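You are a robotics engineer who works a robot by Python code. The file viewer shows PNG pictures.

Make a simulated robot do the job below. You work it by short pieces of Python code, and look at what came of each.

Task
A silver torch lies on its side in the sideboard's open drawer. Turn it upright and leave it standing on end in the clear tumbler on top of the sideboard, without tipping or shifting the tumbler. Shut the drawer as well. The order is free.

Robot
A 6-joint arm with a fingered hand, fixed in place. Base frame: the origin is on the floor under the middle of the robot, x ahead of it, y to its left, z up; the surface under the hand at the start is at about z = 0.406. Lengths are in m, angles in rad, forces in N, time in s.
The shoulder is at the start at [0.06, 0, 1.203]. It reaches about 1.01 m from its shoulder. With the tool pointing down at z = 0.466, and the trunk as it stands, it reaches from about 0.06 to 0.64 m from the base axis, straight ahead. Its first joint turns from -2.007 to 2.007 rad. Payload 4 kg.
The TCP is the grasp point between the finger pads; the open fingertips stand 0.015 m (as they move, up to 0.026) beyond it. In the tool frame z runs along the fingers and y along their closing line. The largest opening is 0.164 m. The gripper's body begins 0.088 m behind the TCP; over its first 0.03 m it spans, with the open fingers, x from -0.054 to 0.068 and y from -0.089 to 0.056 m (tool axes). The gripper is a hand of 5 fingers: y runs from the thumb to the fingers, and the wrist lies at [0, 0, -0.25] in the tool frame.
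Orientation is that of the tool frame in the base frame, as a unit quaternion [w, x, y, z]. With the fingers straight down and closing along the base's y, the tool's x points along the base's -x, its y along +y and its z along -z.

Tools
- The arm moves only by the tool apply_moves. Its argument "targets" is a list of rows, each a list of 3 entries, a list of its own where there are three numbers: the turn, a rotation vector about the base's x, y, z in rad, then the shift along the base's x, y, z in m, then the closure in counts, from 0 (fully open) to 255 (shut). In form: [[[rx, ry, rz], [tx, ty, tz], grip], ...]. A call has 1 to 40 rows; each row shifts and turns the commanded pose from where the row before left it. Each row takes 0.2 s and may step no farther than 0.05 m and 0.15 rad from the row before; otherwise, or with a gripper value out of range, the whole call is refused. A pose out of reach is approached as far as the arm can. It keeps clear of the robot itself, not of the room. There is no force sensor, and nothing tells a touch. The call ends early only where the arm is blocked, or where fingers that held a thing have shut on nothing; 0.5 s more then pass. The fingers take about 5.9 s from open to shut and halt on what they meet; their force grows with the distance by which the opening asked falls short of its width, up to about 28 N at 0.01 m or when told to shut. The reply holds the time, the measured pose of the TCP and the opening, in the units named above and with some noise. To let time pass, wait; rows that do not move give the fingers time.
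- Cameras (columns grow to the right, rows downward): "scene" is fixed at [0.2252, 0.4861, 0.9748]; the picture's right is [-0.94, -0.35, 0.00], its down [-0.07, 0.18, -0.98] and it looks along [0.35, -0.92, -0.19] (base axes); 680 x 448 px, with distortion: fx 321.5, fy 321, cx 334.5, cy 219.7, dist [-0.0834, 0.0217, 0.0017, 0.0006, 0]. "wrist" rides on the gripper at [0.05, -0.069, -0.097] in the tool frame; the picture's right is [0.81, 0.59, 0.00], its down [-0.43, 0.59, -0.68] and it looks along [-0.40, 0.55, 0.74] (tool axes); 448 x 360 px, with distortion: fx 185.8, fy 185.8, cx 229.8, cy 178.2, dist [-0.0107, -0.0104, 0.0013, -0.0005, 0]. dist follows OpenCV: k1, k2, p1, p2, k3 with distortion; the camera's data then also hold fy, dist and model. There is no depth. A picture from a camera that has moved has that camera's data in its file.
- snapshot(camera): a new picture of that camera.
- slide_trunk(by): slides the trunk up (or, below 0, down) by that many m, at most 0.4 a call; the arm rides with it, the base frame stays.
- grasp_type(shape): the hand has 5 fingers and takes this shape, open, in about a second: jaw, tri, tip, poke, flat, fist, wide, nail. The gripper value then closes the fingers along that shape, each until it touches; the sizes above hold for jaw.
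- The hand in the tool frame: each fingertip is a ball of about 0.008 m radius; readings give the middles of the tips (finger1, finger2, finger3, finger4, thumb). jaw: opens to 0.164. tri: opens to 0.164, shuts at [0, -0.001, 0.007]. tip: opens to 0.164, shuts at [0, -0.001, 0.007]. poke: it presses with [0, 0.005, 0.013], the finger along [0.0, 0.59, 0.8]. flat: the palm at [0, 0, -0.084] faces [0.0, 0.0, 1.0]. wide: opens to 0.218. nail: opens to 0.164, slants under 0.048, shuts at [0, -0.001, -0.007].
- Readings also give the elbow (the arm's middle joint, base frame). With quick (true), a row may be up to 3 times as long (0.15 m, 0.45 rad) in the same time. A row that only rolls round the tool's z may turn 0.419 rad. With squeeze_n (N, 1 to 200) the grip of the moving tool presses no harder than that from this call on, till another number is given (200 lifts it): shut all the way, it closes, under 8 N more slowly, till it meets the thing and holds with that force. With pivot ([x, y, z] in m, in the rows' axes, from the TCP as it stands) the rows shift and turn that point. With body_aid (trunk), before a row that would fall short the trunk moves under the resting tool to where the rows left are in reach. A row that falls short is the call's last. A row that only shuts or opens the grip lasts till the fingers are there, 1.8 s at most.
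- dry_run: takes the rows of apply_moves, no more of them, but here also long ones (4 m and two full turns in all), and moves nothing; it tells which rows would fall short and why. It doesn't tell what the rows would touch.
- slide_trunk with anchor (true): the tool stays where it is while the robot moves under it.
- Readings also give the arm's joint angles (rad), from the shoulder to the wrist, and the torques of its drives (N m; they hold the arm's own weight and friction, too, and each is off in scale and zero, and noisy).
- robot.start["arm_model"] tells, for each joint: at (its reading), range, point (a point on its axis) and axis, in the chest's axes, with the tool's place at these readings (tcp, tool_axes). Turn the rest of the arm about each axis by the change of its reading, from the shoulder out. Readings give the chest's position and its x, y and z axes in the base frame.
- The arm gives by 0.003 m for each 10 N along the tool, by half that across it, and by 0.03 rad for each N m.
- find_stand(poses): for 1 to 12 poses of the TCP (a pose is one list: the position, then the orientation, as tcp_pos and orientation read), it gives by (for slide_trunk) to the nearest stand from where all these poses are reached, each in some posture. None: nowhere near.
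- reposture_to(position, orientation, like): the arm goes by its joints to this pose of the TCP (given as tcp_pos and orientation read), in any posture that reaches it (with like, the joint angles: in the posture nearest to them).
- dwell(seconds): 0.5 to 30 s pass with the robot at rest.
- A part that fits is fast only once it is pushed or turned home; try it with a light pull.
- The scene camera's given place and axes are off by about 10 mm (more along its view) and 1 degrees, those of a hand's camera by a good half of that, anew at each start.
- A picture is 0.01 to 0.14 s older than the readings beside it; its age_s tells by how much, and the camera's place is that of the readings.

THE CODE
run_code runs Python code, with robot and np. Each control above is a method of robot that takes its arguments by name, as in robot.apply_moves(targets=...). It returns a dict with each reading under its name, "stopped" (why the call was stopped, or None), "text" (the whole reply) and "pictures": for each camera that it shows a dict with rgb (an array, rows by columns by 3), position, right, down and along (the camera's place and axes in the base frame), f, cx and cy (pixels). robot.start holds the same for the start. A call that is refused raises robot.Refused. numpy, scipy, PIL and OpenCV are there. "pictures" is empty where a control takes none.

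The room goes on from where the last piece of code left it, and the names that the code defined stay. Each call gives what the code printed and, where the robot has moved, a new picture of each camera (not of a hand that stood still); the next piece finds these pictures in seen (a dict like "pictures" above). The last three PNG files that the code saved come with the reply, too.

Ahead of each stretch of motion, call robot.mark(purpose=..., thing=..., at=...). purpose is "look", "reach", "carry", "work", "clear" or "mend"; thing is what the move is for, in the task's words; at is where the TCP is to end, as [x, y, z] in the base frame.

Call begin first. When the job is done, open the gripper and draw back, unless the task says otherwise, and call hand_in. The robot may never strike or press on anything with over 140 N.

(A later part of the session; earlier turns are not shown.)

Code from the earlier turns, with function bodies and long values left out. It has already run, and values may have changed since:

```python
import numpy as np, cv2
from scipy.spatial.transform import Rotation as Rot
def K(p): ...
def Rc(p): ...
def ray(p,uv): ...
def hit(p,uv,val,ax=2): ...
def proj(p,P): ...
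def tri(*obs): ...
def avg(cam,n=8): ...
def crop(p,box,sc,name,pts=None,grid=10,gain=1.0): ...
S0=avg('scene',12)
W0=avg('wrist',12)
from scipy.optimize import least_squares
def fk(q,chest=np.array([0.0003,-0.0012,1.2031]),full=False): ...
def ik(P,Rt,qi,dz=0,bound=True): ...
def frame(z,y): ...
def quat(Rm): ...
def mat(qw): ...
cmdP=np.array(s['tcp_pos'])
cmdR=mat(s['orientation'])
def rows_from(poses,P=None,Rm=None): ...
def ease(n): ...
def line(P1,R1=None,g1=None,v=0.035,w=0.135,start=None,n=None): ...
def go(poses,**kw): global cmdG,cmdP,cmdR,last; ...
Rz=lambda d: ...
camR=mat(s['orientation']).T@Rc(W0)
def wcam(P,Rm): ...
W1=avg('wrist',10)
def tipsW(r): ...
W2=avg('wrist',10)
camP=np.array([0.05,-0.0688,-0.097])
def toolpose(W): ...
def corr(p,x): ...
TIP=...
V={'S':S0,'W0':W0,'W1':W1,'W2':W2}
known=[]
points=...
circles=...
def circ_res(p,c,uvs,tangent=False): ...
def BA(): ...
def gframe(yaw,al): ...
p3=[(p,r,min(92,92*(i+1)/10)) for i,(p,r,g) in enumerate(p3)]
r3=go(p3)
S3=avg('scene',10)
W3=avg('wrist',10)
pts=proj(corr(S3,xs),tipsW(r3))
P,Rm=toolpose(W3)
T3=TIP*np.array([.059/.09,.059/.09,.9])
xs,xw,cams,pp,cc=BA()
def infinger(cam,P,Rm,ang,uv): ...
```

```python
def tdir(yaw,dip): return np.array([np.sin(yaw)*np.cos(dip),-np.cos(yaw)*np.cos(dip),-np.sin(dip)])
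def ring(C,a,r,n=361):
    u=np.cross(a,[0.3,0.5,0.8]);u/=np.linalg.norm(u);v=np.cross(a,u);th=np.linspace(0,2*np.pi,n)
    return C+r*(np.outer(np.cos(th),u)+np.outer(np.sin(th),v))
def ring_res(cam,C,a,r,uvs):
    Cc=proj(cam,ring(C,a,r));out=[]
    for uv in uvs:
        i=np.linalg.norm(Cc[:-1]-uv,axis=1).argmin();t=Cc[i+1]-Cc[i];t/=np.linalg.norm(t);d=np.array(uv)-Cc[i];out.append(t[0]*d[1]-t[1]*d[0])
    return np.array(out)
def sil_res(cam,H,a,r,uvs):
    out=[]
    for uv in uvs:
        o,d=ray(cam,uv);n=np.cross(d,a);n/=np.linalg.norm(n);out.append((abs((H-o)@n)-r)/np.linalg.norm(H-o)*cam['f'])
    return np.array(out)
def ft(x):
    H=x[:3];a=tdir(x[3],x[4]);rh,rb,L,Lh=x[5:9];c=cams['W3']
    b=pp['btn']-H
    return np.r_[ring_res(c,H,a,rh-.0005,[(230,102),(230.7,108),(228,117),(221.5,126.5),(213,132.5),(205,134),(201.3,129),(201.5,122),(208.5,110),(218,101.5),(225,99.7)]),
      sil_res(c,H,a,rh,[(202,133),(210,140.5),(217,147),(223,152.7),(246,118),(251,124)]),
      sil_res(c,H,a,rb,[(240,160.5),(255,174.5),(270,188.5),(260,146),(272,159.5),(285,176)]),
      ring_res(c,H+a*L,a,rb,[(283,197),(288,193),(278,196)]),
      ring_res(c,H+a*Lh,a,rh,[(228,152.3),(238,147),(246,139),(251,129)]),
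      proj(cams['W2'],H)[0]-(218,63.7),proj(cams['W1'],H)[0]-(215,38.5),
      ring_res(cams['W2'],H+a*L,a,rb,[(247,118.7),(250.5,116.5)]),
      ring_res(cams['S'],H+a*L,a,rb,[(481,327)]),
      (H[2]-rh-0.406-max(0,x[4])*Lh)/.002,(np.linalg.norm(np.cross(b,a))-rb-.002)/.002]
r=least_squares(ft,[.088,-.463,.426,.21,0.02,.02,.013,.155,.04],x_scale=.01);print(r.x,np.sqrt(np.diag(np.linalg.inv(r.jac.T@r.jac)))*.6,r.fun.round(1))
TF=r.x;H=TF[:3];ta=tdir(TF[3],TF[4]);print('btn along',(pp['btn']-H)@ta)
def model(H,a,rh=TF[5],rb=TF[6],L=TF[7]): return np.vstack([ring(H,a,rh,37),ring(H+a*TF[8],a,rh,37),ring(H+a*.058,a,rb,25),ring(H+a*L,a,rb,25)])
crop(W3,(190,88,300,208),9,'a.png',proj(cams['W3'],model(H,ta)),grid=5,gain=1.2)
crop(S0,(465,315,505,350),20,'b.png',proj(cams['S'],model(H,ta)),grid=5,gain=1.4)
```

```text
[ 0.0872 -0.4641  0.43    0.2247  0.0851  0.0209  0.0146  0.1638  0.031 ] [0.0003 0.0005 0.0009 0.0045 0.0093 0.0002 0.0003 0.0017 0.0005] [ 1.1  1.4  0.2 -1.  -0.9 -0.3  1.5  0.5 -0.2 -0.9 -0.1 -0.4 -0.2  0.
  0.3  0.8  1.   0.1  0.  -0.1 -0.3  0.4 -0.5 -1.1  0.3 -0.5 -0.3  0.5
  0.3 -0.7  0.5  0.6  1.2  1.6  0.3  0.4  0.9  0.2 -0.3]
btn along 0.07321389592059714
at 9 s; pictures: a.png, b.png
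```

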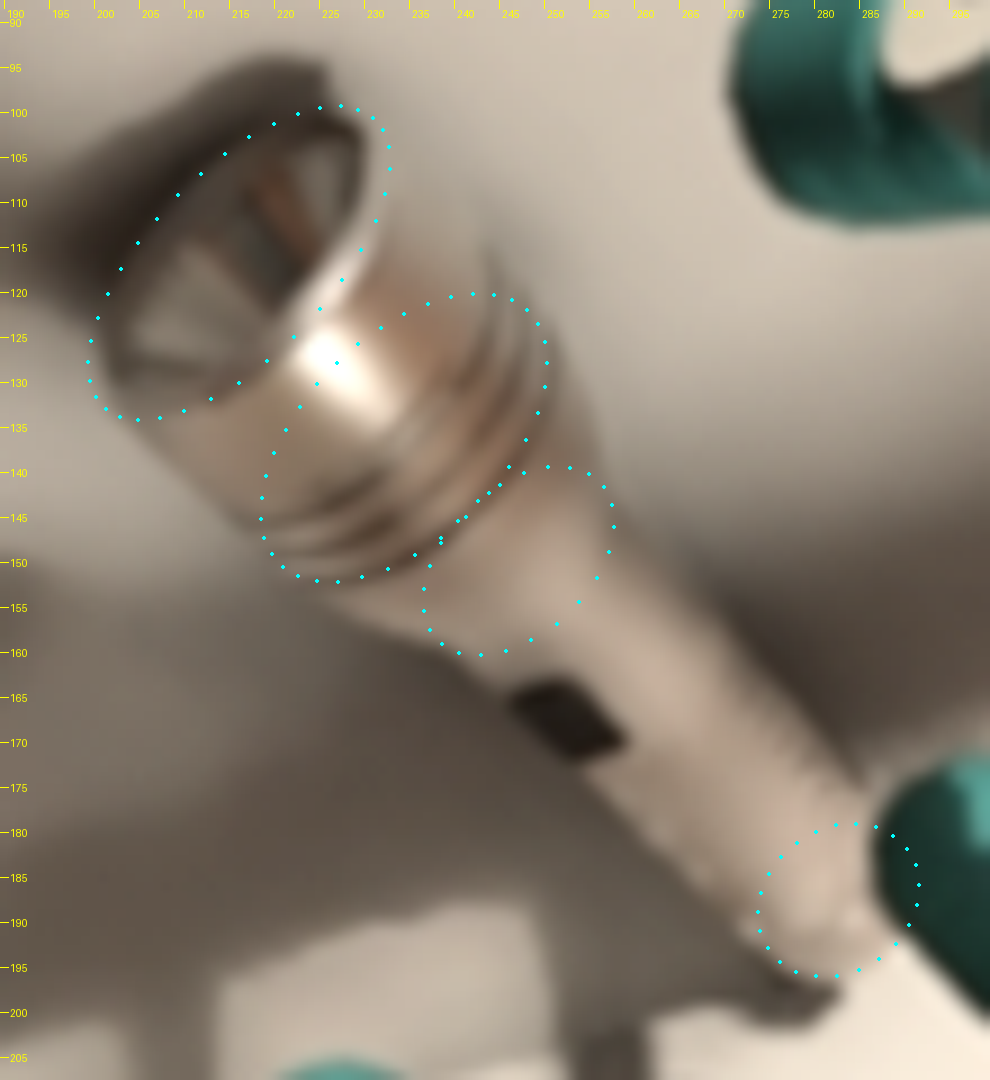

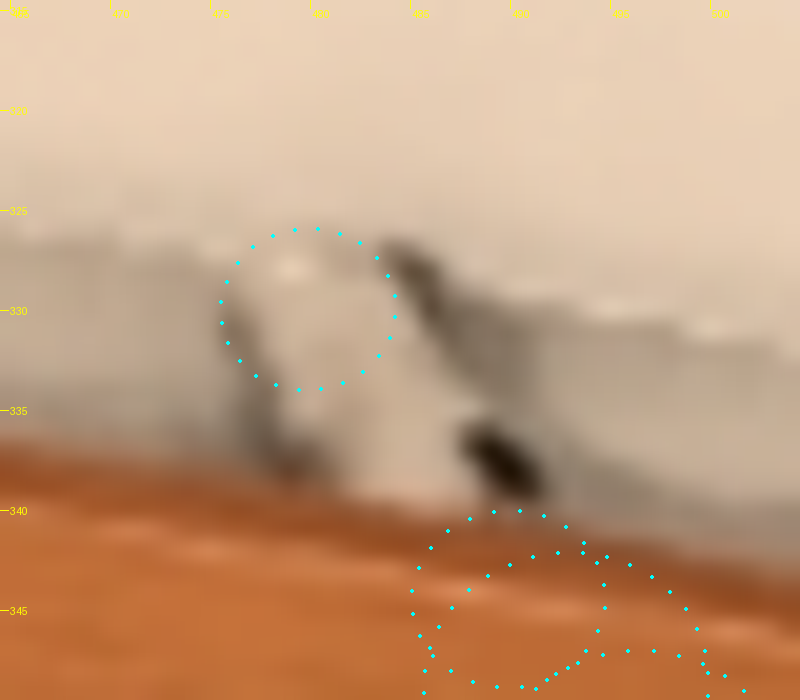

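```python
ah=tdir(np.radians(12.6),0)
G=np.array([0.0872,-0.4641,0.431])+ah*0.0175
print(G)
robot.mark(purpose="reach",thing="silver torch",at=G.tolist())
r4=go(line(G,gframe(12.6,2),112,v=0.02))
W4=avg('wrist',8);P4,R4=toolpose(W4);print(P4,Rot.from_matrix(R4@cmdR.T).as_rotvec(),fk(r4['joint angles'],np.array(r4['chest position']))[0])
c4=corr(W4,xw)
crop(W4,(140,90,330,270),6,'a.png',np.vstack([proj(c4,model(H,ta)),proj(c4,P4+np.array(r4['fingertips'])@R4.T)]),gain=1.1)
```

```text
[ 0.091  -0.4812  0.431 ]
t: 10.6
tcp_pos: [0.0921, -0.4777, 0.4325]
orientation: [0.011, 0.994, 0.109, -0.001]
opening: 0.0922
shape: jaw
fingertips: [[0.0516, -0.0165, 0.0064], [0.0314, 0.0444, 0.0068], [-0.0323, 0.0442, 0.0059], [-0.0507, -0.0177, 0.0071], [-0.0001, -0.0544, 0.0064]]
joint angles: [1.503, 1.871, 0.0, 0.993, -0.002, 0.255, -0.15]
joint torques: [0.3, -22.0, -0.26, -4.57, 0.07, -0.06, -0.05]
elbow: [0.0825, -0.3259, 1.0619]
joints allow a turn about the tool's z of: [3.142, -2.793]
trunk travel left (down, up): [-0.731, 0.259]
chest position: [0.0001, -0.0016, 1.2021]
chest axes: [[1.0, 0.0, 0.0002], [0.0, 1.0, 0.0014], [-0.0002, -0.0014, 1.0]] 
stopped: None
[ 0.0929 -0.4781  0.4322] [0.013  0.0064 0.0001] [ 0.0925 -0.4795  0.4332]
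at 11 s; pictures: scene, wrist, a.png
```

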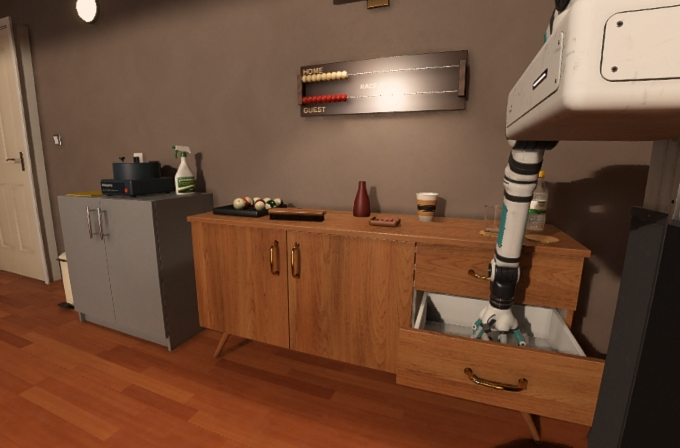

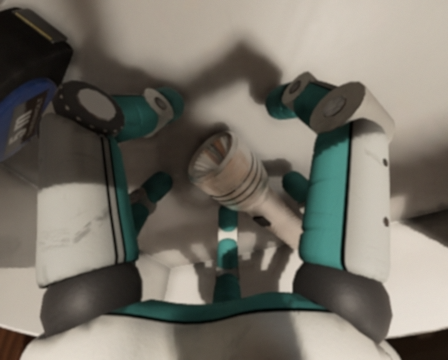

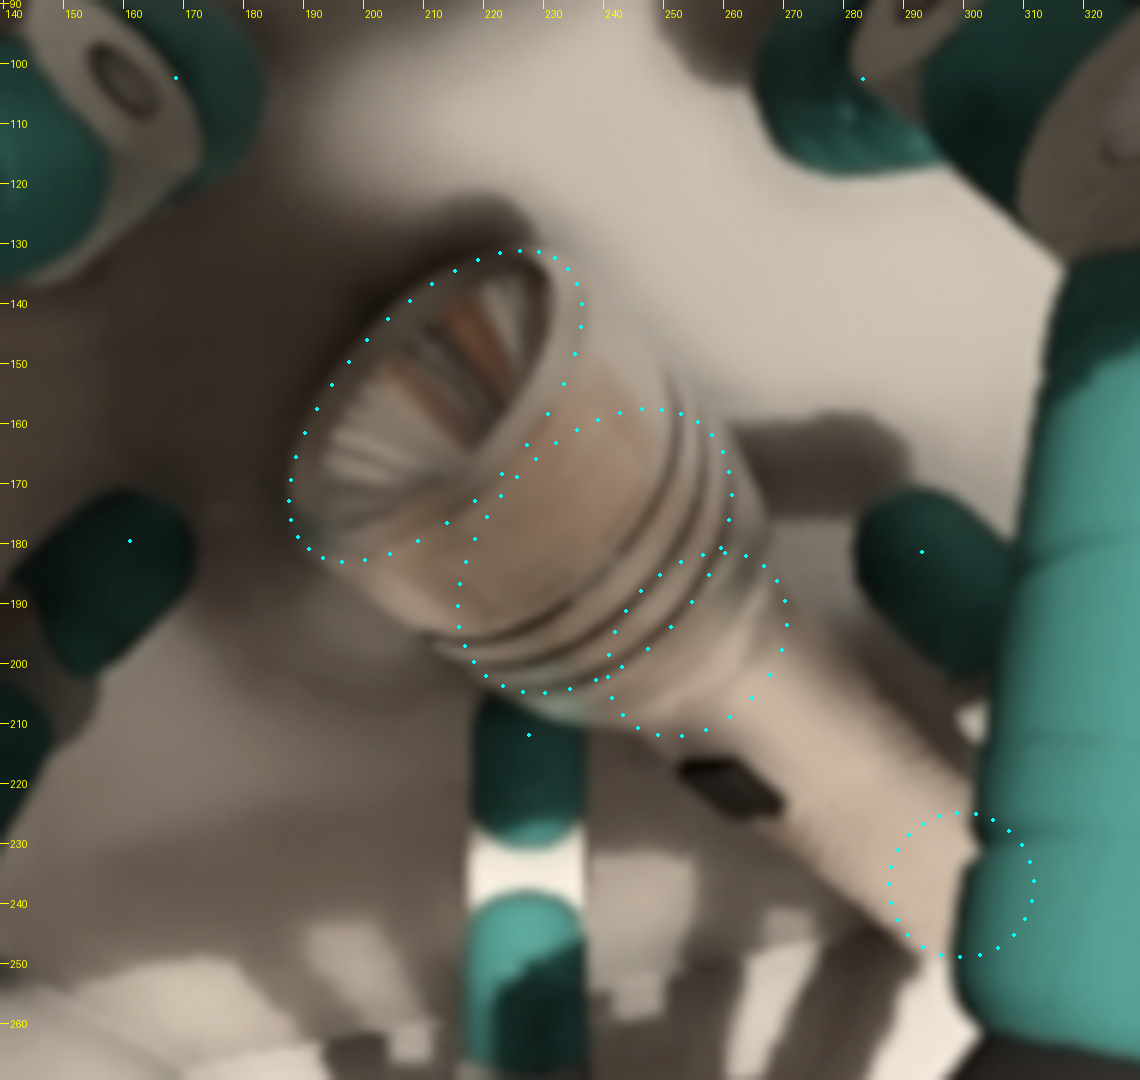

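```python
def rebase(r,W):
    global cmdP,cmdR
    P,Rm=toolpose(W);cmdP=(P+np.array(r['tcp_pos']))/2;cmdR=Rot.from_matrix([Rm,mat(r['orientation'])]).mean().as_matrix()
rebase(r4,W4)
G2=G+np.array([0.0003,0,0])
robot.mark(purpose="reach",thing="silver torch",at=G2.tolist())
r5=go([(G2,cmdR,120),(G2,cmdR,255)],squeeze_n=24)
W5=avg('wrist',8);P5,R5=toolpose(W5);print(P5)
c5=corr(W5,xw)
crop(W5,(140,90,330,270),6,'a.png',np.vstack([proj(c5,model(H,ta)),proj(c5,P5+np.array(r5['fingertips'])@R5.T)]),gain=1.1)
```

```text
t: 14.6
tcp_pos: [0.0897, -0.4833, 0.431]
orientation: [0.011, 0.994, 0.109, -0.001]
opening: 0.0459
shape: jaw
fingertips: [[0.0257, -0.0071, 0.0061], [0.0214, 0.0286, 0.0058], [-0.0199, 0.0285, 0.0059], [-0.025, -0.0073, 0.0051], [0.0009, -0.0252, 0.0048]]
joint angles: [1.508, 1.883, 0.0, 0.967, -0.002, 0.272, -0.155]
joint torques: [0.91, -22.54, -0.04, -5.22, 0.0, -0.15, -0.03]
elbow: [0.083, -0.3237, 1.0565]
joints allow a turn about the tool's z of: [3.142, -2.793]
trunk travel left (down, up): [-0.731, 0.259]
chest position: [0.0001, -0.0018, 1.2021]
chest axes: [[1.0, 0.0, 0.0002], [0.0, 1.0, 0.0016], [-0.0002, -0.0016, 1.0]] 
stopped: None
[ 0.0914 -0.4826  0.4307]
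at 15 s; pictures: scene, wrist, a.png
```

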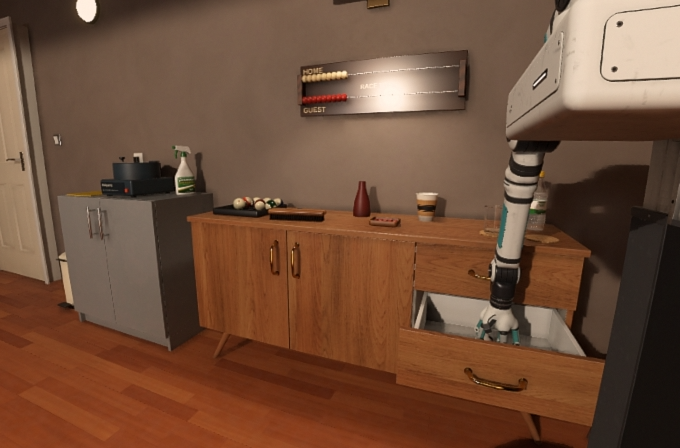

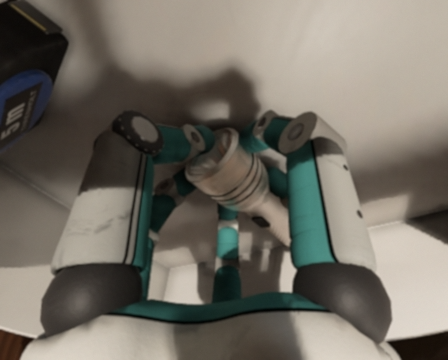

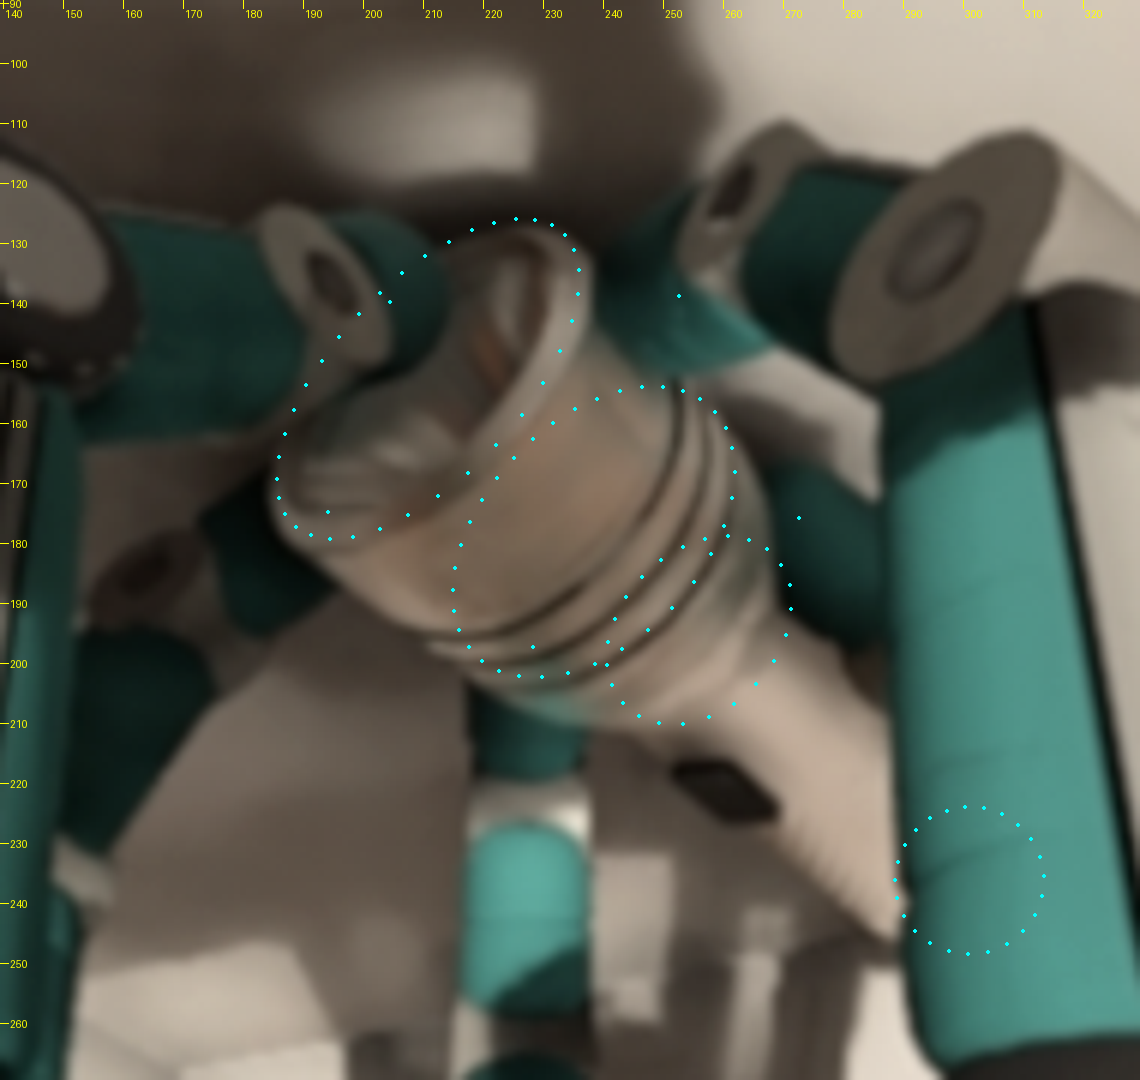

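```python
from scipy.interpolate import PchipInterpolator, CubicSpline
rebase(r5,W5)
Ht=R5.T@(H-P5);at=R5.T@tdir(TF[3],0.055);print(Ht,at)
Ht=np.array([0.0005,-0.018,0.002])
def cframe(yaw,pitch): return gframe(yaw,0)@Rot.from_euler('x',pitch,degrees=True).as_matrix()
print(cframe(130,86)@at, cframe(130,86)[:,2])
WP=np.array([[*cmdP,12.6,-1.3],[0.090,-0.471,0.475,15,-1.3],[0.097,-0.445,0.56,48,0],[0.105,-0.44,0.66,78,10],[0.115,-0.455,0.80,103,35],[0.12,-0.51,0.945,121,65],[0.115,-0.60,1.012,129,82],[0.105,-0.69,1.012,130,86]])
def spline(WP,fr,v=0.035,w=0.13,g=255):
    d=[0]
    for a,b in zip(WP[:-1],WP[1:]):
        d.append(d[-1]+max(np.linalg.norm(a[:3]-b[:3])/v,Rot.from_matrix(fr(*a[3:])@fr(*b[3:]).T).magnitude()/w))
    return PchipInterpolator(d,WP),np.array(d)
sp,dd=spline(WP,cframe);print(dd)
def seg(sp,u0,u1,fr,g=255,n=None):
    n=n or int(np.ceil((u1-u0)*1.15+1))
    return [(sp(u)[:3],fr(*sp(u)[3:]),g) for u in u0+(u1-u0)*ease(n)]
pA=seg(sp,0,dd[1],cframe,n=5);pB=seg(sp,dd[1],dd[-1],cframe)
BOX={'cab':([-0.16,-1,0.545],[1.4,-0.59,0.72]),'top':([-0.16,-1,0.72],[1.4,-0.577,0.745]),'handle':([0.035,-0.6,0.62],[0.18,-0.543,0.64]),'front':([-0.14,-0.35,0.36],[0.355,-0.315,0.545]),'tumb':([0.06,-0.742,0.74],[0.143,-0.66,0.838]),'bottle':([-0.09,-0.87,0.74],[0,-0.78,0.97]),'cup':([0.29,-0.9,0.74],[0.39,-0.8,0.87])}
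def handpts(rk=0.062,rt=0.03):
    o=[(np.array([0.05,-0.069,-0.097]),.022),(np.array([0,0,-0.1]),.06),(np.array([0,0,-0.17]),.045),(np.array([0,0,-0.25]),.055)]
    for a in np.radians([-18,54,126,198,270]):
        e=np.array([np.cos(a),np.sin(a),0]);o+=[(e*rk+[0,0,-0.038],.013),(e*rt+[0,0,0.007],.008)]
    return o
def clear(poses,torch=True,hp=None,skip=()):
    res={}
    for i,(p,r,g) in enumerate(poses):
        S=list(hp or handpts())+([(Ht+at*u,0.021 if u<.05 else .015) for u in np.linspace(0.01,0.155,8)] if torch else [])
        for n,(lo,hi) in BOX.items():
            if n in skip: continue
            dmin=min(np.linalg.norm((p+r@c)-np.clip(p+r@c,lo,hi))-rad for c,rad in S)
            if n not in res or dmin<res[n][0]:res[n]=(round(float(dmin),3),i)
    return res
print(len(pB),clear(pA+pB))
q=np.array(r5['joint angles'])
for p,r,g in (pA+pB):
    q,e=ik(p,r,q);print(p.round(3),q.round(2),round(e,4))
print(robot.dry_run(targets=rows_from(pA+pB))['text'])
```

```text
[-0.0001 -0.019   0.0003] [0.0066 0.9972 0.0745]
[-0.0079  0.002  -1.    ] [-0.7642 -0.6412 -0.0698]
[ 0.      1.3067  5.7405  9.9812 14.7089 19.3916 22.6005 25.1878]
29 {'cab': (0.023, 8), 'top': (0.051, 1), 'handle': (0.022, 0), 'front': (0.023, 2), 'tumb': (0.022, 33), 'bottle': (0.117, 33), 'cup': (0.181, 33)}
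[ 0.09  -0.482  0.436] [ 1.51  1.87  0.    0.99  0.01  0.26 -0.17] 0.0
[ 0.09  -0.478  0.448] [ 1.51  1.82  0.    1.06  0.02  0.24 -0.18] 0.0
[ 0.09  -0.475  0.461] [ 1.51  1.77  0.    1.14  0.02  0.21 -0.2 ] 0.0
[ 0.09  -0.472  0.471] [ 1.51  1.73  0.    1.19  0.02  0.2  -0.22] 0.0
[ 0.09  -0.471  0.475] [ 1.51  1.72  0.    1.21  0.02  0.19 -0.22] 0.0
[ 0.09  -0.469  0.483] [ 1.51  1.7   0.    1.25  0.03  0.18 -0.25] 0.0
[ 0.091 -0.463  0.499] [ 1.51  1.64  0.    1.32  0.04  0.16 -0.32] 0.0
[ 0.092 -0.457  0.515] [ 1.51  1.59  0.    1.4   0.05  0.14 -0.44] 0.0
[ 0.094 -0.451  0.53 ] [ 1.5   1.54  0.    1.46  0.05  0.13 -0.57] 0.0
[ 0.096 -0.447  0.545] [ 1.49  1.5   0.    1.51  0.03  0.13 -0.69] 0.0
[ 0.097 -0.445  0.562] [ 1.49  1.45  0.    1.56 -0.01  0.13 -0.76] 0.0
[ 0.099 -0.443  0.581] [ 1.48  1.4   0.    1.61 -0.1   0.15 -0.77] 0.0
[ 0.1   -0.442  0.601] [ 1.46  1.35  0.    1.65 -0.23  0.18 -0.73] 0.0
[ 0.102 -0.441  0.621] [ 1.43  1.29  0.    1.69 -0.37  0.22 -0.69] 0.0
[ 0.104 -0.44   0.643] [ 1.4   1.24  0.    1.73 -0.49  0.27 -0.65] 0.0
[ 0.105 -0.44   0.666] [ 1.37  1.18  0.    1.76 -0.59  0.32 -0.61] 0.0
[ 0.107 -0.441  0.69 ] [ 1.33  1.13  0.    1.8  -0.68  0.38 -0.58] 0.0
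[ 0.109 -0.443  0.715] [ 1.29  1.08  0.    1.83 -0.77  0.45 -0.54] 0.0
[ 0.111 -0.446  0.742] [ 1.24  1.03  0.    1.85 -0.85  0.54 -0.51] 0.0
[ 0.113 -0.45   0.769] [ 1.19  0.99  0.    1.87 -0.93  0.63 -0.48] 0.0
[ 0.115 -0.454  0.795] [ 1.15  0.95  0.    1.9  -1.    0.71 -0.46] 0.0
[ 0.116 -0.459  0.822] [ 1.11  0.91  0.    1.92 -1.06  0.79 -0.44] 0.0
[ 0.117 -0.467  0.851] [ 1.07  0.88  0.    1.93 -1.13  0.88 -0.42] 0.0
[ 0.118 -0.477  0.88 ] [ 1.04  0.86  0.    1.94 -1.19  0.97 -0.42] 0.0
[ 0.119 -0.489  0.907] [ 1.01  0.84  0.    1.95 -1.26  1.06 -0.41] 0.0
[ 0.12  -0.502  0.933] [ 1.    0.83  0.    1.95 -1.34  1.14 -0.4 ] 0.0
[ 0.12  -0.518  0.955] [ 1.    0.83  0.    1.94 -1.41  1.21 -0.4 ] 0.0
[ 0.119 -0.539  0.979] [ 1.01  0.83  0.    1.92 -1.5   1.28 -0.41] 0.0
[ 0.117 -0.566  1.   ] [ 1.03  0.85  0.    1.88 -1.58  1.33 -0.42] 0.0
[ 0.115 -0.594  1.012] [ 1.06  0.88  0.    1.82 -1.66  1.37 -0.44] 0.0
[ 0.113 -0.622  1.012] [ 1.09  0.93  0.    1.74 -1.7   1.38 -0.47] 0.0
[ 0.11  -0.652  1.012] [ 1.12  0.98  0.    1.64 -1.74  1.38 -0.51] 0.0
[ 0.106 -0.679  1.012] [ 1.14  1.03  0.    1.55 -1.76  1.37 -0.55] 0.0
[ 0.105 -0.69   1.012] [ 1.15  1.05  0.    1.51 -1.77  1.36 -0.57] 0.0
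every row is in reach
fingertips at the last pose, as now bent (base frame): [[0.084, -0.675, 1.019], [0.09, -0.676, 0.983], [0.115, -0.708, 0.983], [0.118, -0.713, 1.019], [0.101, -0.695, 1.038]]
at 15 s; pictures: scene, wrist
```

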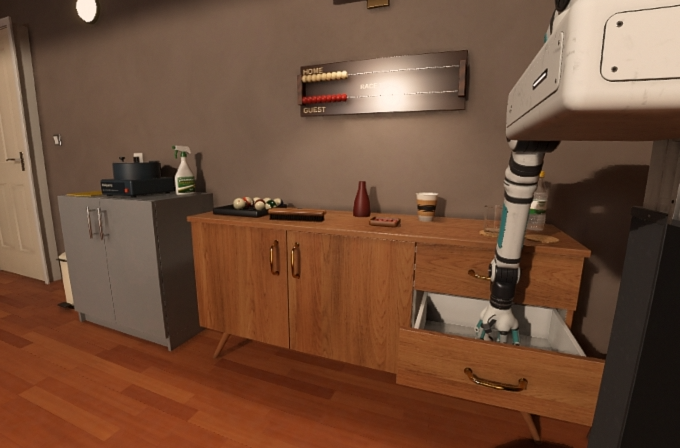

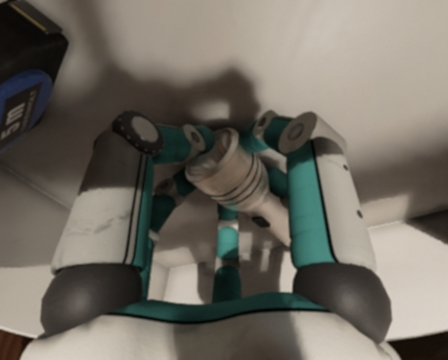

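```python
robot.mark(purpose="carry",thing="silver torch",at=[0.102,-0.70,0.90])
r6=go(pA)
W6=avg('wrist',8);S6=avg('scene',8);P6,R6=toolpose(W6);print(P6)
c6=corr(W6,xw)
crop(W6,(140,90,330,270),6,'a.png',np.vstack([proj(c6,model(P6+R6@Ht,R6@at)),proj(c6,P6+np.array(r6['fingertips'])@R6.T)]),gain=1.1)
crop(S6,(450,270,550,355),10,'b.png',proj(corr(S6,xs),model(P6+R6@Ht,R6@at)))
```

```text
t: 16.1
tcp_pos: [0.0913, -0.4703, 0.4766]
orientation: [0.009, 0.991, 0.133, 0.0]
opening: 0.0459
shape: jaw
fingertips: [[0.0256, -0.0078, 0.0063], [0.0214, 0.0286, 0.0058], [-0.0199, 0.0285, 0.0059], [-0.025, -0.0073, 0.0051], [0.0009, -0.0252, 0.0048]]
joint angles: [1.506, 1.714, 0.0, 1.22, 0.009, 0.19, -0.213]
joint torques: [0.53, -22.52, -0.18, -4.16, -0.06, -0.09, -0.02]
elbow: [0.081, -0.3442, 1.1162]
joints allow a turn about the tool's z of: [3.142, -2.793]
trunk travel left (down, up): [-0.731, 0.259]
chest position: [0.0001, -0.0018, 1.2021]
chest axes: [[1.0, 0.0, 0.0002], [0.0, 1.0, 0.0016], [-0.0002, -0.0016, 1.0]] 
stopped: None
[ 0.0909 -0.4689  0.4765]
at 16 s; pictures: scene, wrist, a.png, b.png
```

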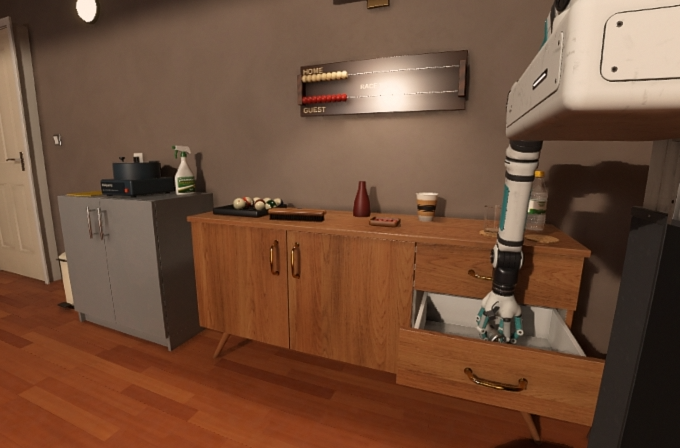

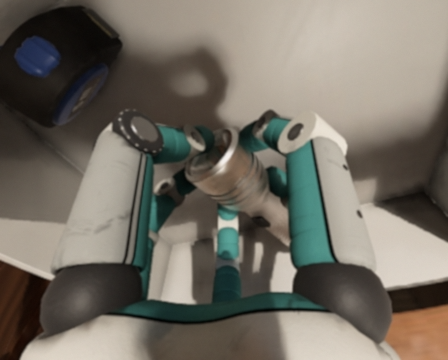

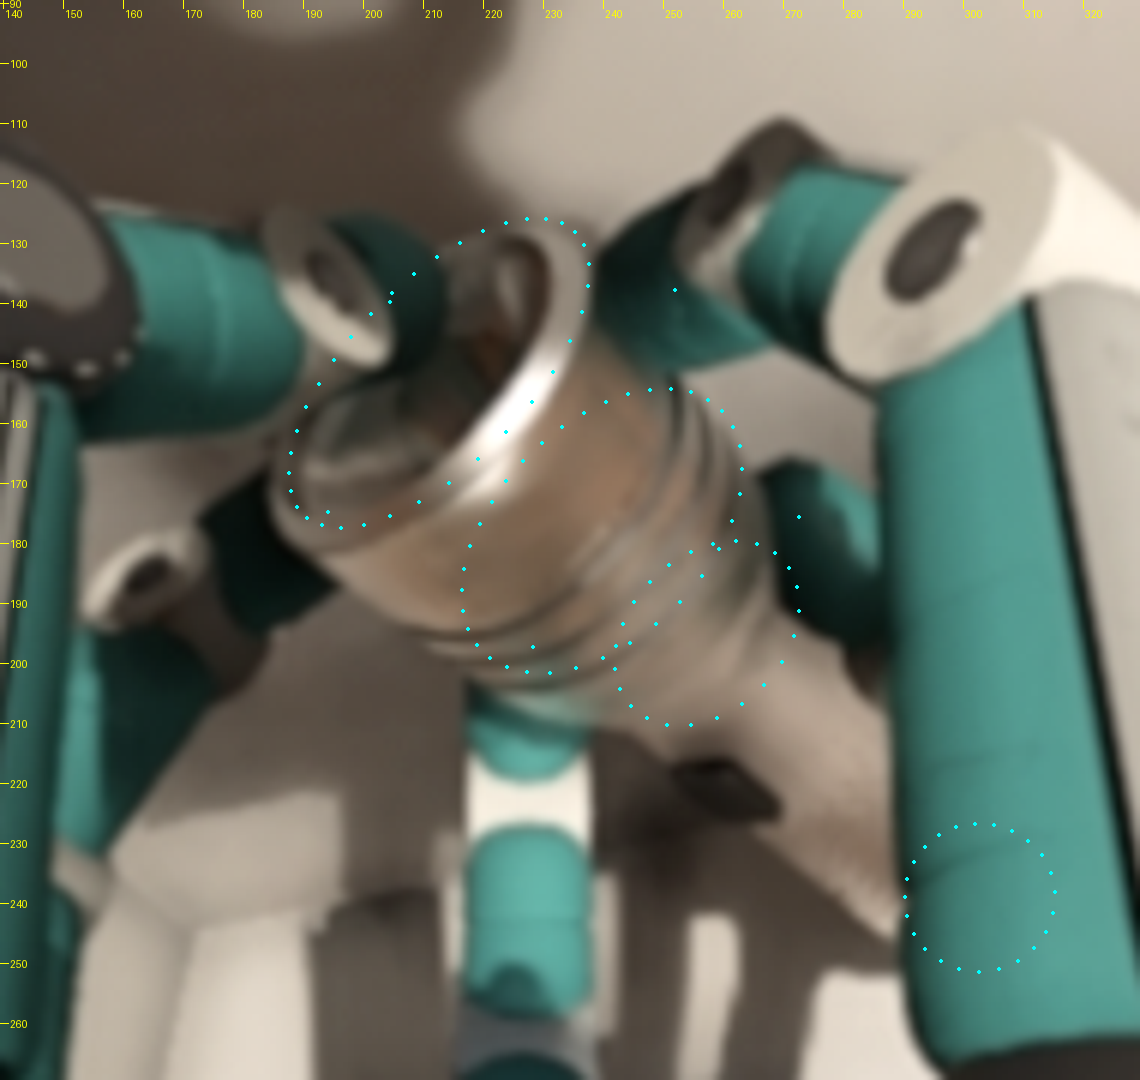

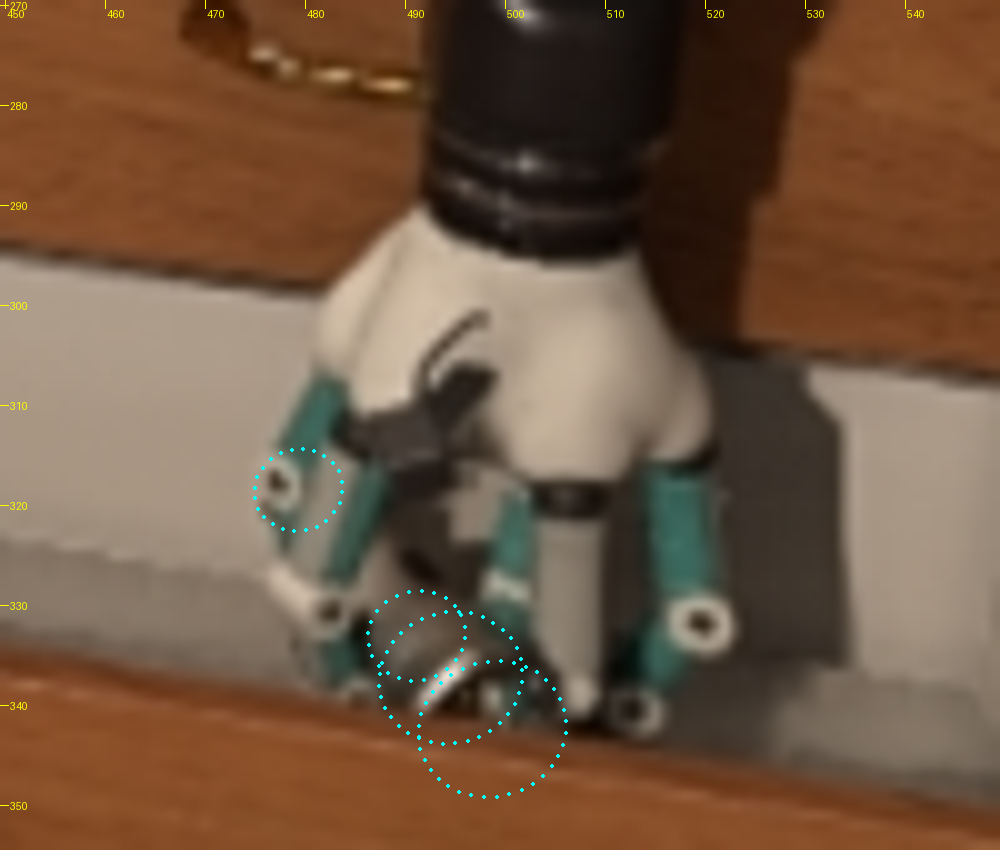

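```python
rebase(r6,W6)
WP=np.array([[*cmdP,15.2,-1.1],[0.097,-0.445,0.56,48,0],[0.105,-0.44,0.66,78,10],[0.115,-0.455,0.80,105,35],[0.12,-0.51,0.945,126,65],[0.114,-0.60,1.015,136,81],[0.103,-0.698,1.015,138,86]])
sp,dd=spline(WP,cframe);pB=seg(sp,0,dd[-1],cframe,n=32)
print(clear(pB));q=np.array(r6['joint angles']);Q=[]
for p,r,g in pB:
    q,e=ik(p,r,q);Q.append(q)
print(np.max(Q,0),np.min(Q,0));d=robot.dry_run(targets=rows_from(pB))['text'];print(d)
if d.startswith('every row'):
    r7=go(pB)
    W7=avg('wrist',10);S7=avg('scene',10);P7,R7=toolpose(W7);print(P7)
    c7=corr(W7,xw)
    def tumb(): return np.vstack([ring(cc['rim'][:3],np.array([0,0,1.]),cc['rim'][3],41),ring(cc['coaster'][:3],np.array([0,0,1.]),cc['coaster'][3],41)])
    crop(W7,(170,100,400,340),5,'a.png',proj(c7,np.vstack([model(P7+R7@Ht,R7@at),tumb()])),gain=1.1)
    crop(S7,(450,120,540,245),9,'b.png',proj(corr(S7,xs),np.vstack([model(P7+R7@Ht,R7@at),tumb()])))
```

```text
{'cab': (0.028, 3), 'top': (0.059, 0), 'handle': (0.027, 1), 'front': (0.025, 0), 'tumb': (0.025, 31), 'bottle': (0.111, 31), 'cup': (0.184, 31)}
[ 1.5068  1.6998  0.      2.0114  0.0459  1.3162 -0.2636] [ 0.9985  0.7914  0.      1.2423 -1.9325  0.1296 -0.7793]
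every row is in reach
fingertips at the last pose, as now bent (base frame): [[0.079, -0.687, 1.021], [0.085, -0.688, 0.984], [0.115, -0.716, 0.984], [0.117, -0.721, 1.02], [0.098, -0.705, 1.039]]
t: 23.6
tcp_pos: [0.1023, -0.7002, 1.0146]
orientation: [-0.243, 0.262, 0.686, -0.633]
opening: 0.0458
shape: jaw
fingertips: [[0.0256, -0.0078, 0.0063], [0.0214, 0.0286, 0.0058], [-0.0199, 0.0276, 0.0047], [-0.0245, -0.008, 0.0051], [0.0009, -0.0252, 0.0048]]
joint angles: [1.187, 0.988, 0.0, 1.623, -1.93, 1.279, -0.494]
joint torques: [0.06, -24.76, 0.19, -7.3, -0.87, 1.64, -0.02]
elbow: [0.175, -0.295, 1.3664]
joints allow a turn about the tool's z of: [3.491, -2.443]
trunk travel left (down, up): [-0.731, 0.259]
chest position: [0.0007, -0.0027, 1.2045]
chest axes: [[1.0, 0.0, -0.0004], [0.0, 1.0, 0.0016], [0.0004, -0.0016, 1.0]] 
stopped: None
[ 0.1027 -0.7     1.0152]
at 24 s; pictures: scene, wrist, a.png, b.png
```

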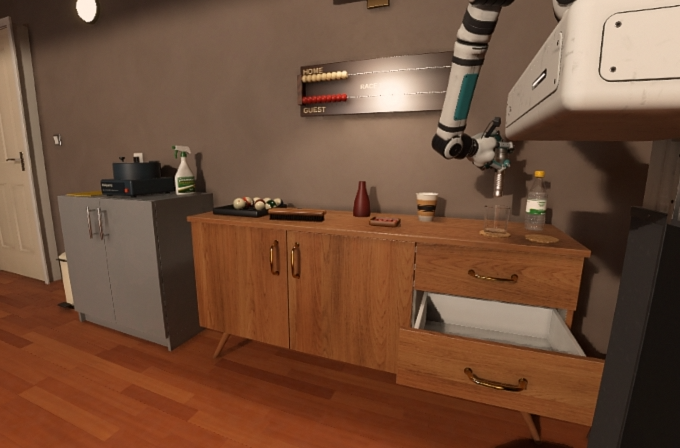

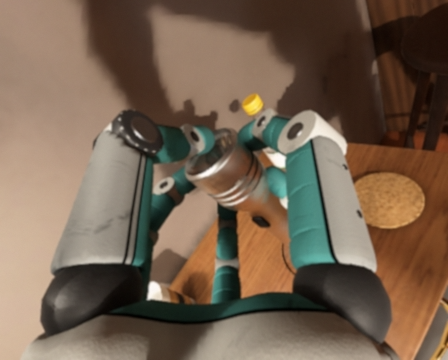

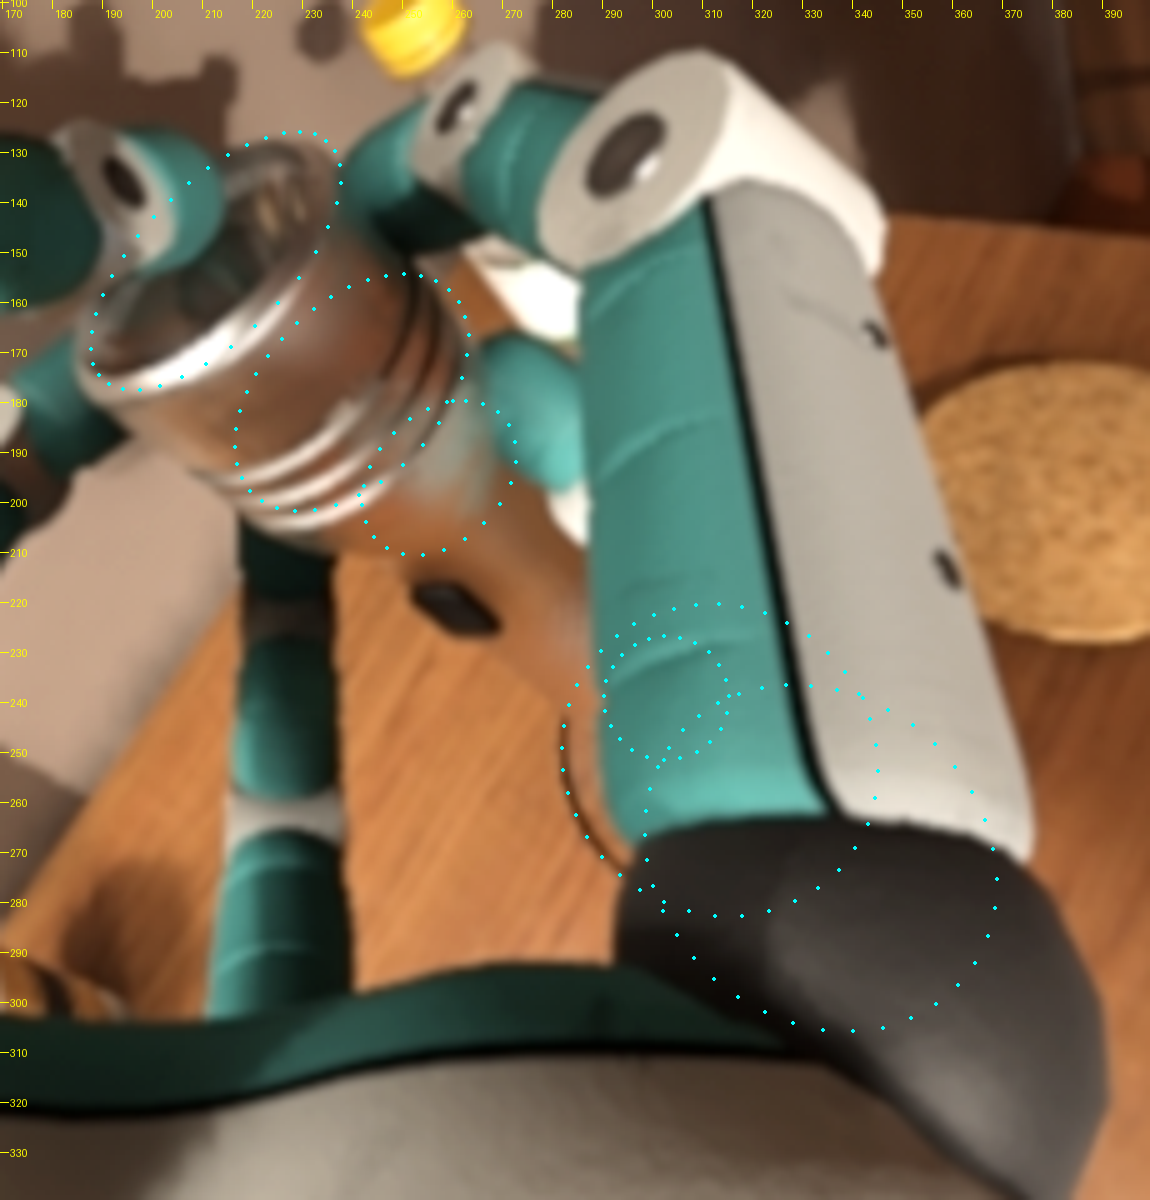

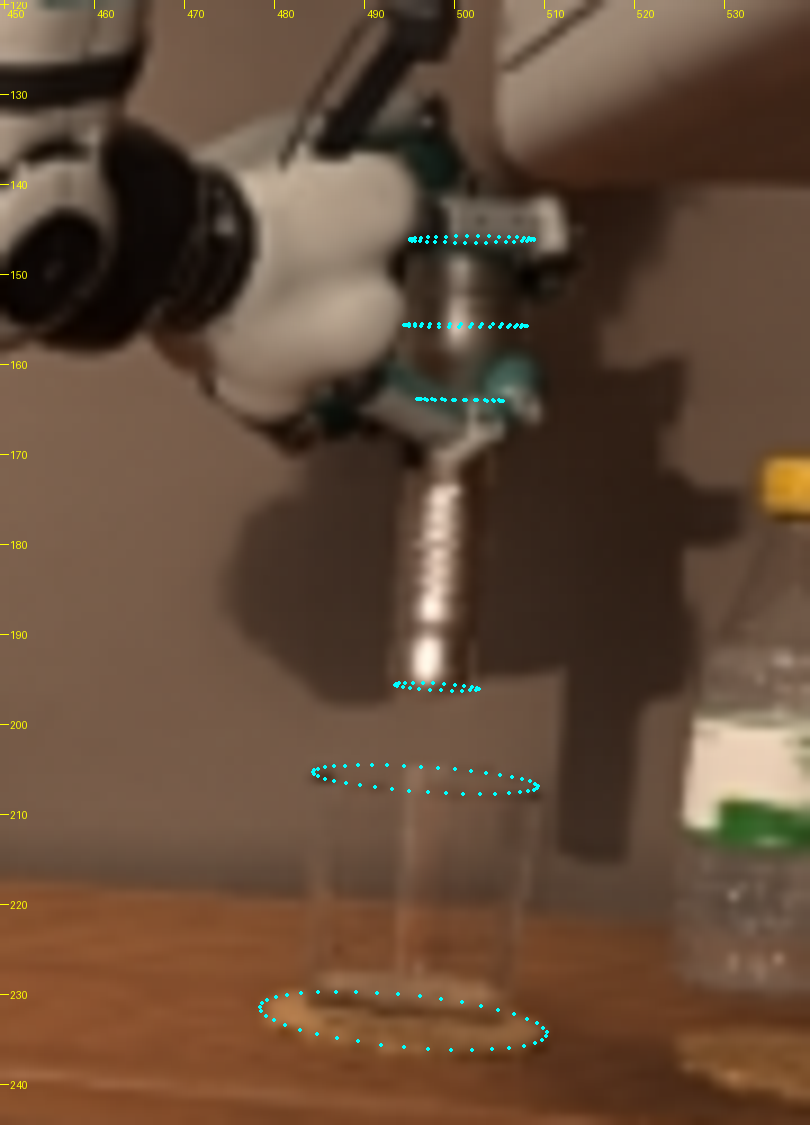

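```python
crop(S7,(478,165,520,242),15,'a.png',grid=2,gain=1.7)
crop(W6,(225,170,300,260),12,'b.png',grid=5,gain=1.3)
cS=corr(S7,xs)
for uv in [(497.3,195.7),(497,206.6),(494.5,228.5),(494.5,229.3),(494.5,231.5),(494.5,233)]: print(uv,hit(cS,uv,-0.7015,1))
print(R7@at,P7+R7@(Ht+at*TF[7]))
g=S7['rgb'].astype(float).mean(2)
print(np.c_[np.arange(224,239),g[224:239,492:498].mean(1).round(),S7['rgb'][224:239,492:498,2].mean(1).round()])
print(np.c_[np.arange(191,200),g[191:200,496:499].mean(1).round()])
```

```text
(497.3, 195.7) [ 0.1022 -0.7015  0.8694]
(497, 206.6) [ 0.1002 -0.7015  0.8326]
(494.5, 228.5) [ 0.102  -0.7015  0.757 ]
(494.5, 229.3) [ 0.1018 -0.7015  0.7543]
(494.5, 231.5) [ 0.1011 -0.7015  0.7466]
(494.5, 233) [ 0.1007 -0.7015  0.7414]
[-0.0007  0.009  -1.    ] [ 0.0999 -0.7007  0.8692]
[[224.  82.  47.]
 [225.  81.  46.]
 [226.  85.  51.]
 [227.  89.  56.]
 [228.  98.  64.]
 [229. 105.  71.]
 [230. 102.  69.]
 [231.  82.  51.]
 [232.  63.  31.]
 [233.  89.  54.]
 [234.  89.  50.]
 [235.  92.  51.]
 [236.  98.  57.]
 [237.  79.  40.]
 [238.  74.  36.]]
[[191. 199.]
 [192. 223.]
 [193. 225.]
 [194. 212.]
 [195. 159.]
 [196.  88.]
 [197.  83.]
 [198.  89.]
 [199.  90.]]
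at 24 s; pictures: a.png, b.png
```

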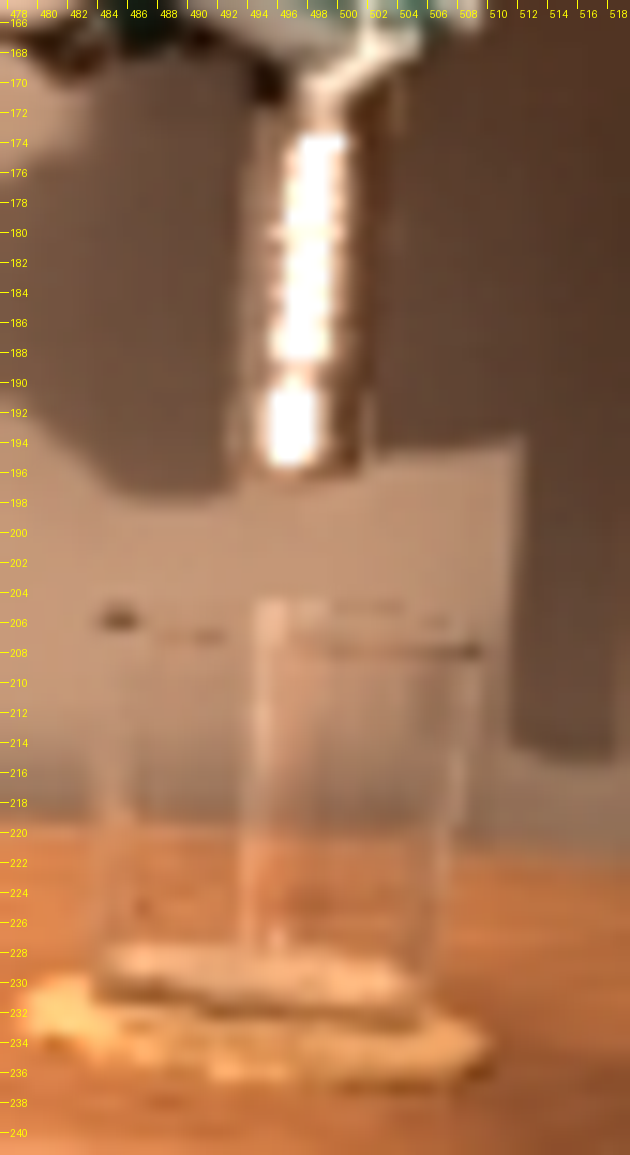

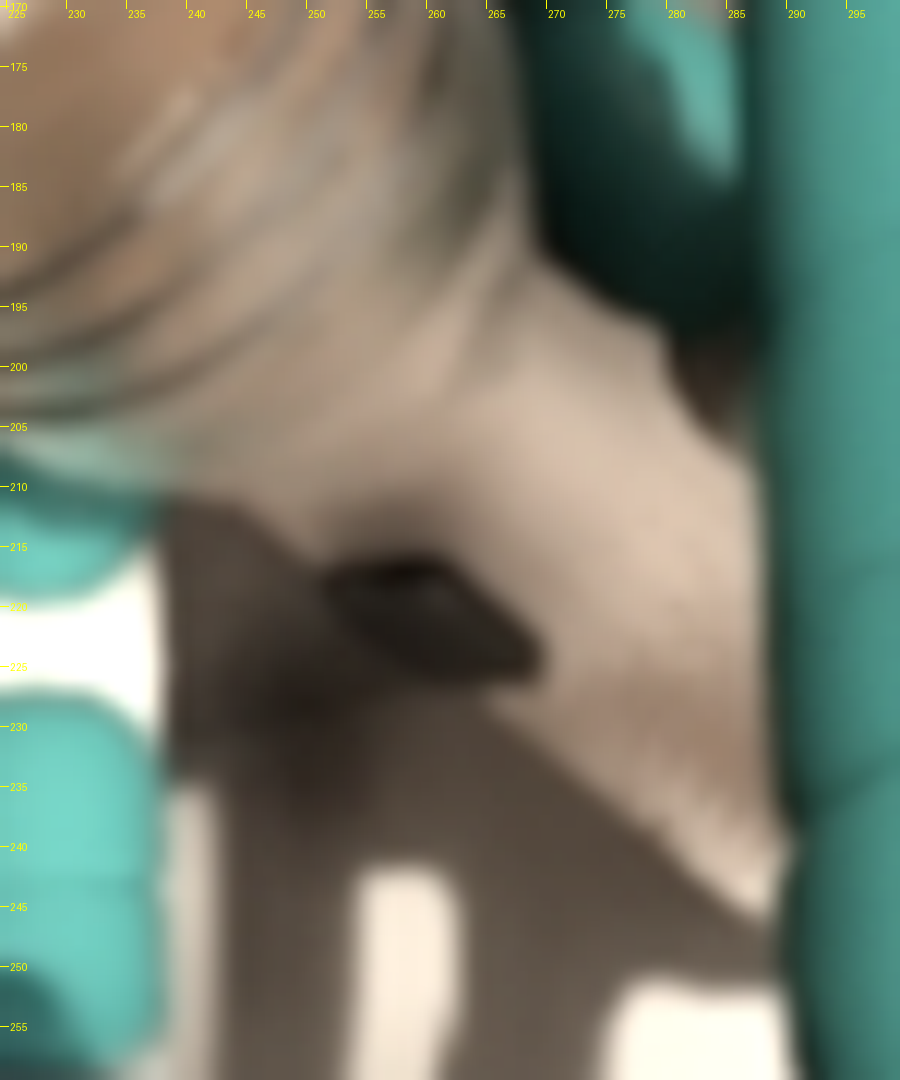

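```python
def fh(x):
    Hh=P7+R7@x[:3];a=np.array([x[3],1,x[4]]);a=R7@(a/np.linalg.norm(a));rb=x[5];rh=x[6];off=np.array([x[7],0,0])
    return np.r_[sil_res(c7,Hh,a,rb,[(245,212),(250,216),(266,229.3),(272,234),(278,238.7),(287,245.8),(286,208)]),
      sil_res(c7,Hh,a,rh,[(190,181.5),(200,189),(210,195)]),
      ring_res(c7,Hh,a,rh-.001,[(228,127),(236.5,132),(185.5,170),(187,177),(195,179.5),(212,172),(225,160),(235,144)])*.5,
      sil_res(cS,Hh+off,a,rb,[(494.2,176),(493.3,186),(492.6,194),(503.6,176),(502.3,194)])*2,
      (x[0]-.0005)/.0007,(x[0]+x[3]*.047-.0007)/.0007,x[7]/.002,(rb-.0143)/.0005,(rh-.0207)/.0005]
r=least_squares(fh,[*Ht,0,0.07,.0143,.0207,0],x_scale=.01);print(r.x,np.sqrt(np.diag(np.linalg.inv(r.jac.T@r.jac))),r.fun.round(1))
a2=np.array([r.x[3],1,r.x[4]]);a2/=np.linalg.norm(a2);print(R7@a2,P7+R7@(r.x[:3]+a2*.163));H2=r.x[:3]
```

```text
[ 0.0011 -0.0205 -0.0035 -0.0245  0.1032  0.0141  0.0209 -0.001 ] [0.0006 0.001  0.0012 0.0141 0.0235 0.0003 0.0004 0.0008] [ 0.2  0.1  0.4  0.1 -0.2 -0.6 -1.1  0.4  0.4 -0.9 -0.4 -1.   0.4 -0.2
 -0.   0.3  0.2 -0.2  0.1  0.2  0.2  0.2  0.8  0.9 -1.1 -0.5 -0.4  0.3]
[ 0.0034 -0.0327 -0.9995] [ 0.1036 -0.7032  0.873 ]
at 24 s; pictures: none, as the robot has not moved
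```

```python
rebase(r7,W7)
Ht=(Ht+H2)/2;at=(at+a2)/np.linalg.norm(at+a2)
Rpl=Rot.from_rotvec([0.01,0,0]).as_matrix()@cmdR
robot.mark(purpose="carry",thing="silver torch",at=[0.1022,-0.700,0.898])
r8=go(line([0.1022,-0.700,0.9035],Rpl,255,v=0.015))
W8=avg('wrist',10);S8=avg('scene',14);P8,R8=toolpose(W8);print(P8)
c8=corr(W8,xw)
crop(W8,(170,100,400,340),5,'a.png',proj(c8,np.vstack([model(P8+R8@Ht,R8@at),tumb()])),gain=1.1)
crop(S8,(470,170,525,242),15,'b.png',grid=2,gain=1.6)
g=S8['rgb'].astype(float).mean(2);print(np.c_[np.arange(222,236),g[222:236,493:496].mean(1).round()])
```

```text
t: 25.9
tcp_pos: [0.1034, -0.7005, 0.9018]
orientation: [-0.246, 0.26, 0.687, -0.632]
opening: 0.0462
shape: jaw
fingertips: [[0.0262, -0.0088, 0.006], [0.0207, 0.0282, 0.0057], [-0.0199, 0.0276, 0.0047], [-0.0245, -0.008, 0.0051], [-0.0002, -0.0278, 0.0051]]
joint angles: [1.185, 1.265, 0.0, 1.438, -1.95, 1.312, -0.414]
joint torques: [0.08, -25.25, -0.59, -6.02, -0.65, 1.26, -0.02]
elbow: [0.189, -0.3242, 1.2724]
joints allow a turn about the tool's z of: [3.316, -2.443]
trunk travel left (down, up): [-0.731, 0.259]
chest position: [0.0008, -0.0029, 1.2045]
chest axes: [[1.0, 0.0, -0.0005], [0.0, 1.0, 0.0018], [0.0005, -0.0018, 1.0]] 
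stopped: None
[ 0.1026 -0.7013  0.9013]
[[222. 122.]
 [223.  87.]
 [224. 172.]
 [225. 217.]
 [226. 212.]
 [227. 186.]
 [228. 139.]
 [229.  83.]
 [230.  79.]
 [231.  70.]
 [232.  43.]
 [233.  70.]
 [234.  68.]
 [235.  79.]]
at 26 s; pictures: scene, wrist, a.png, b.png
```

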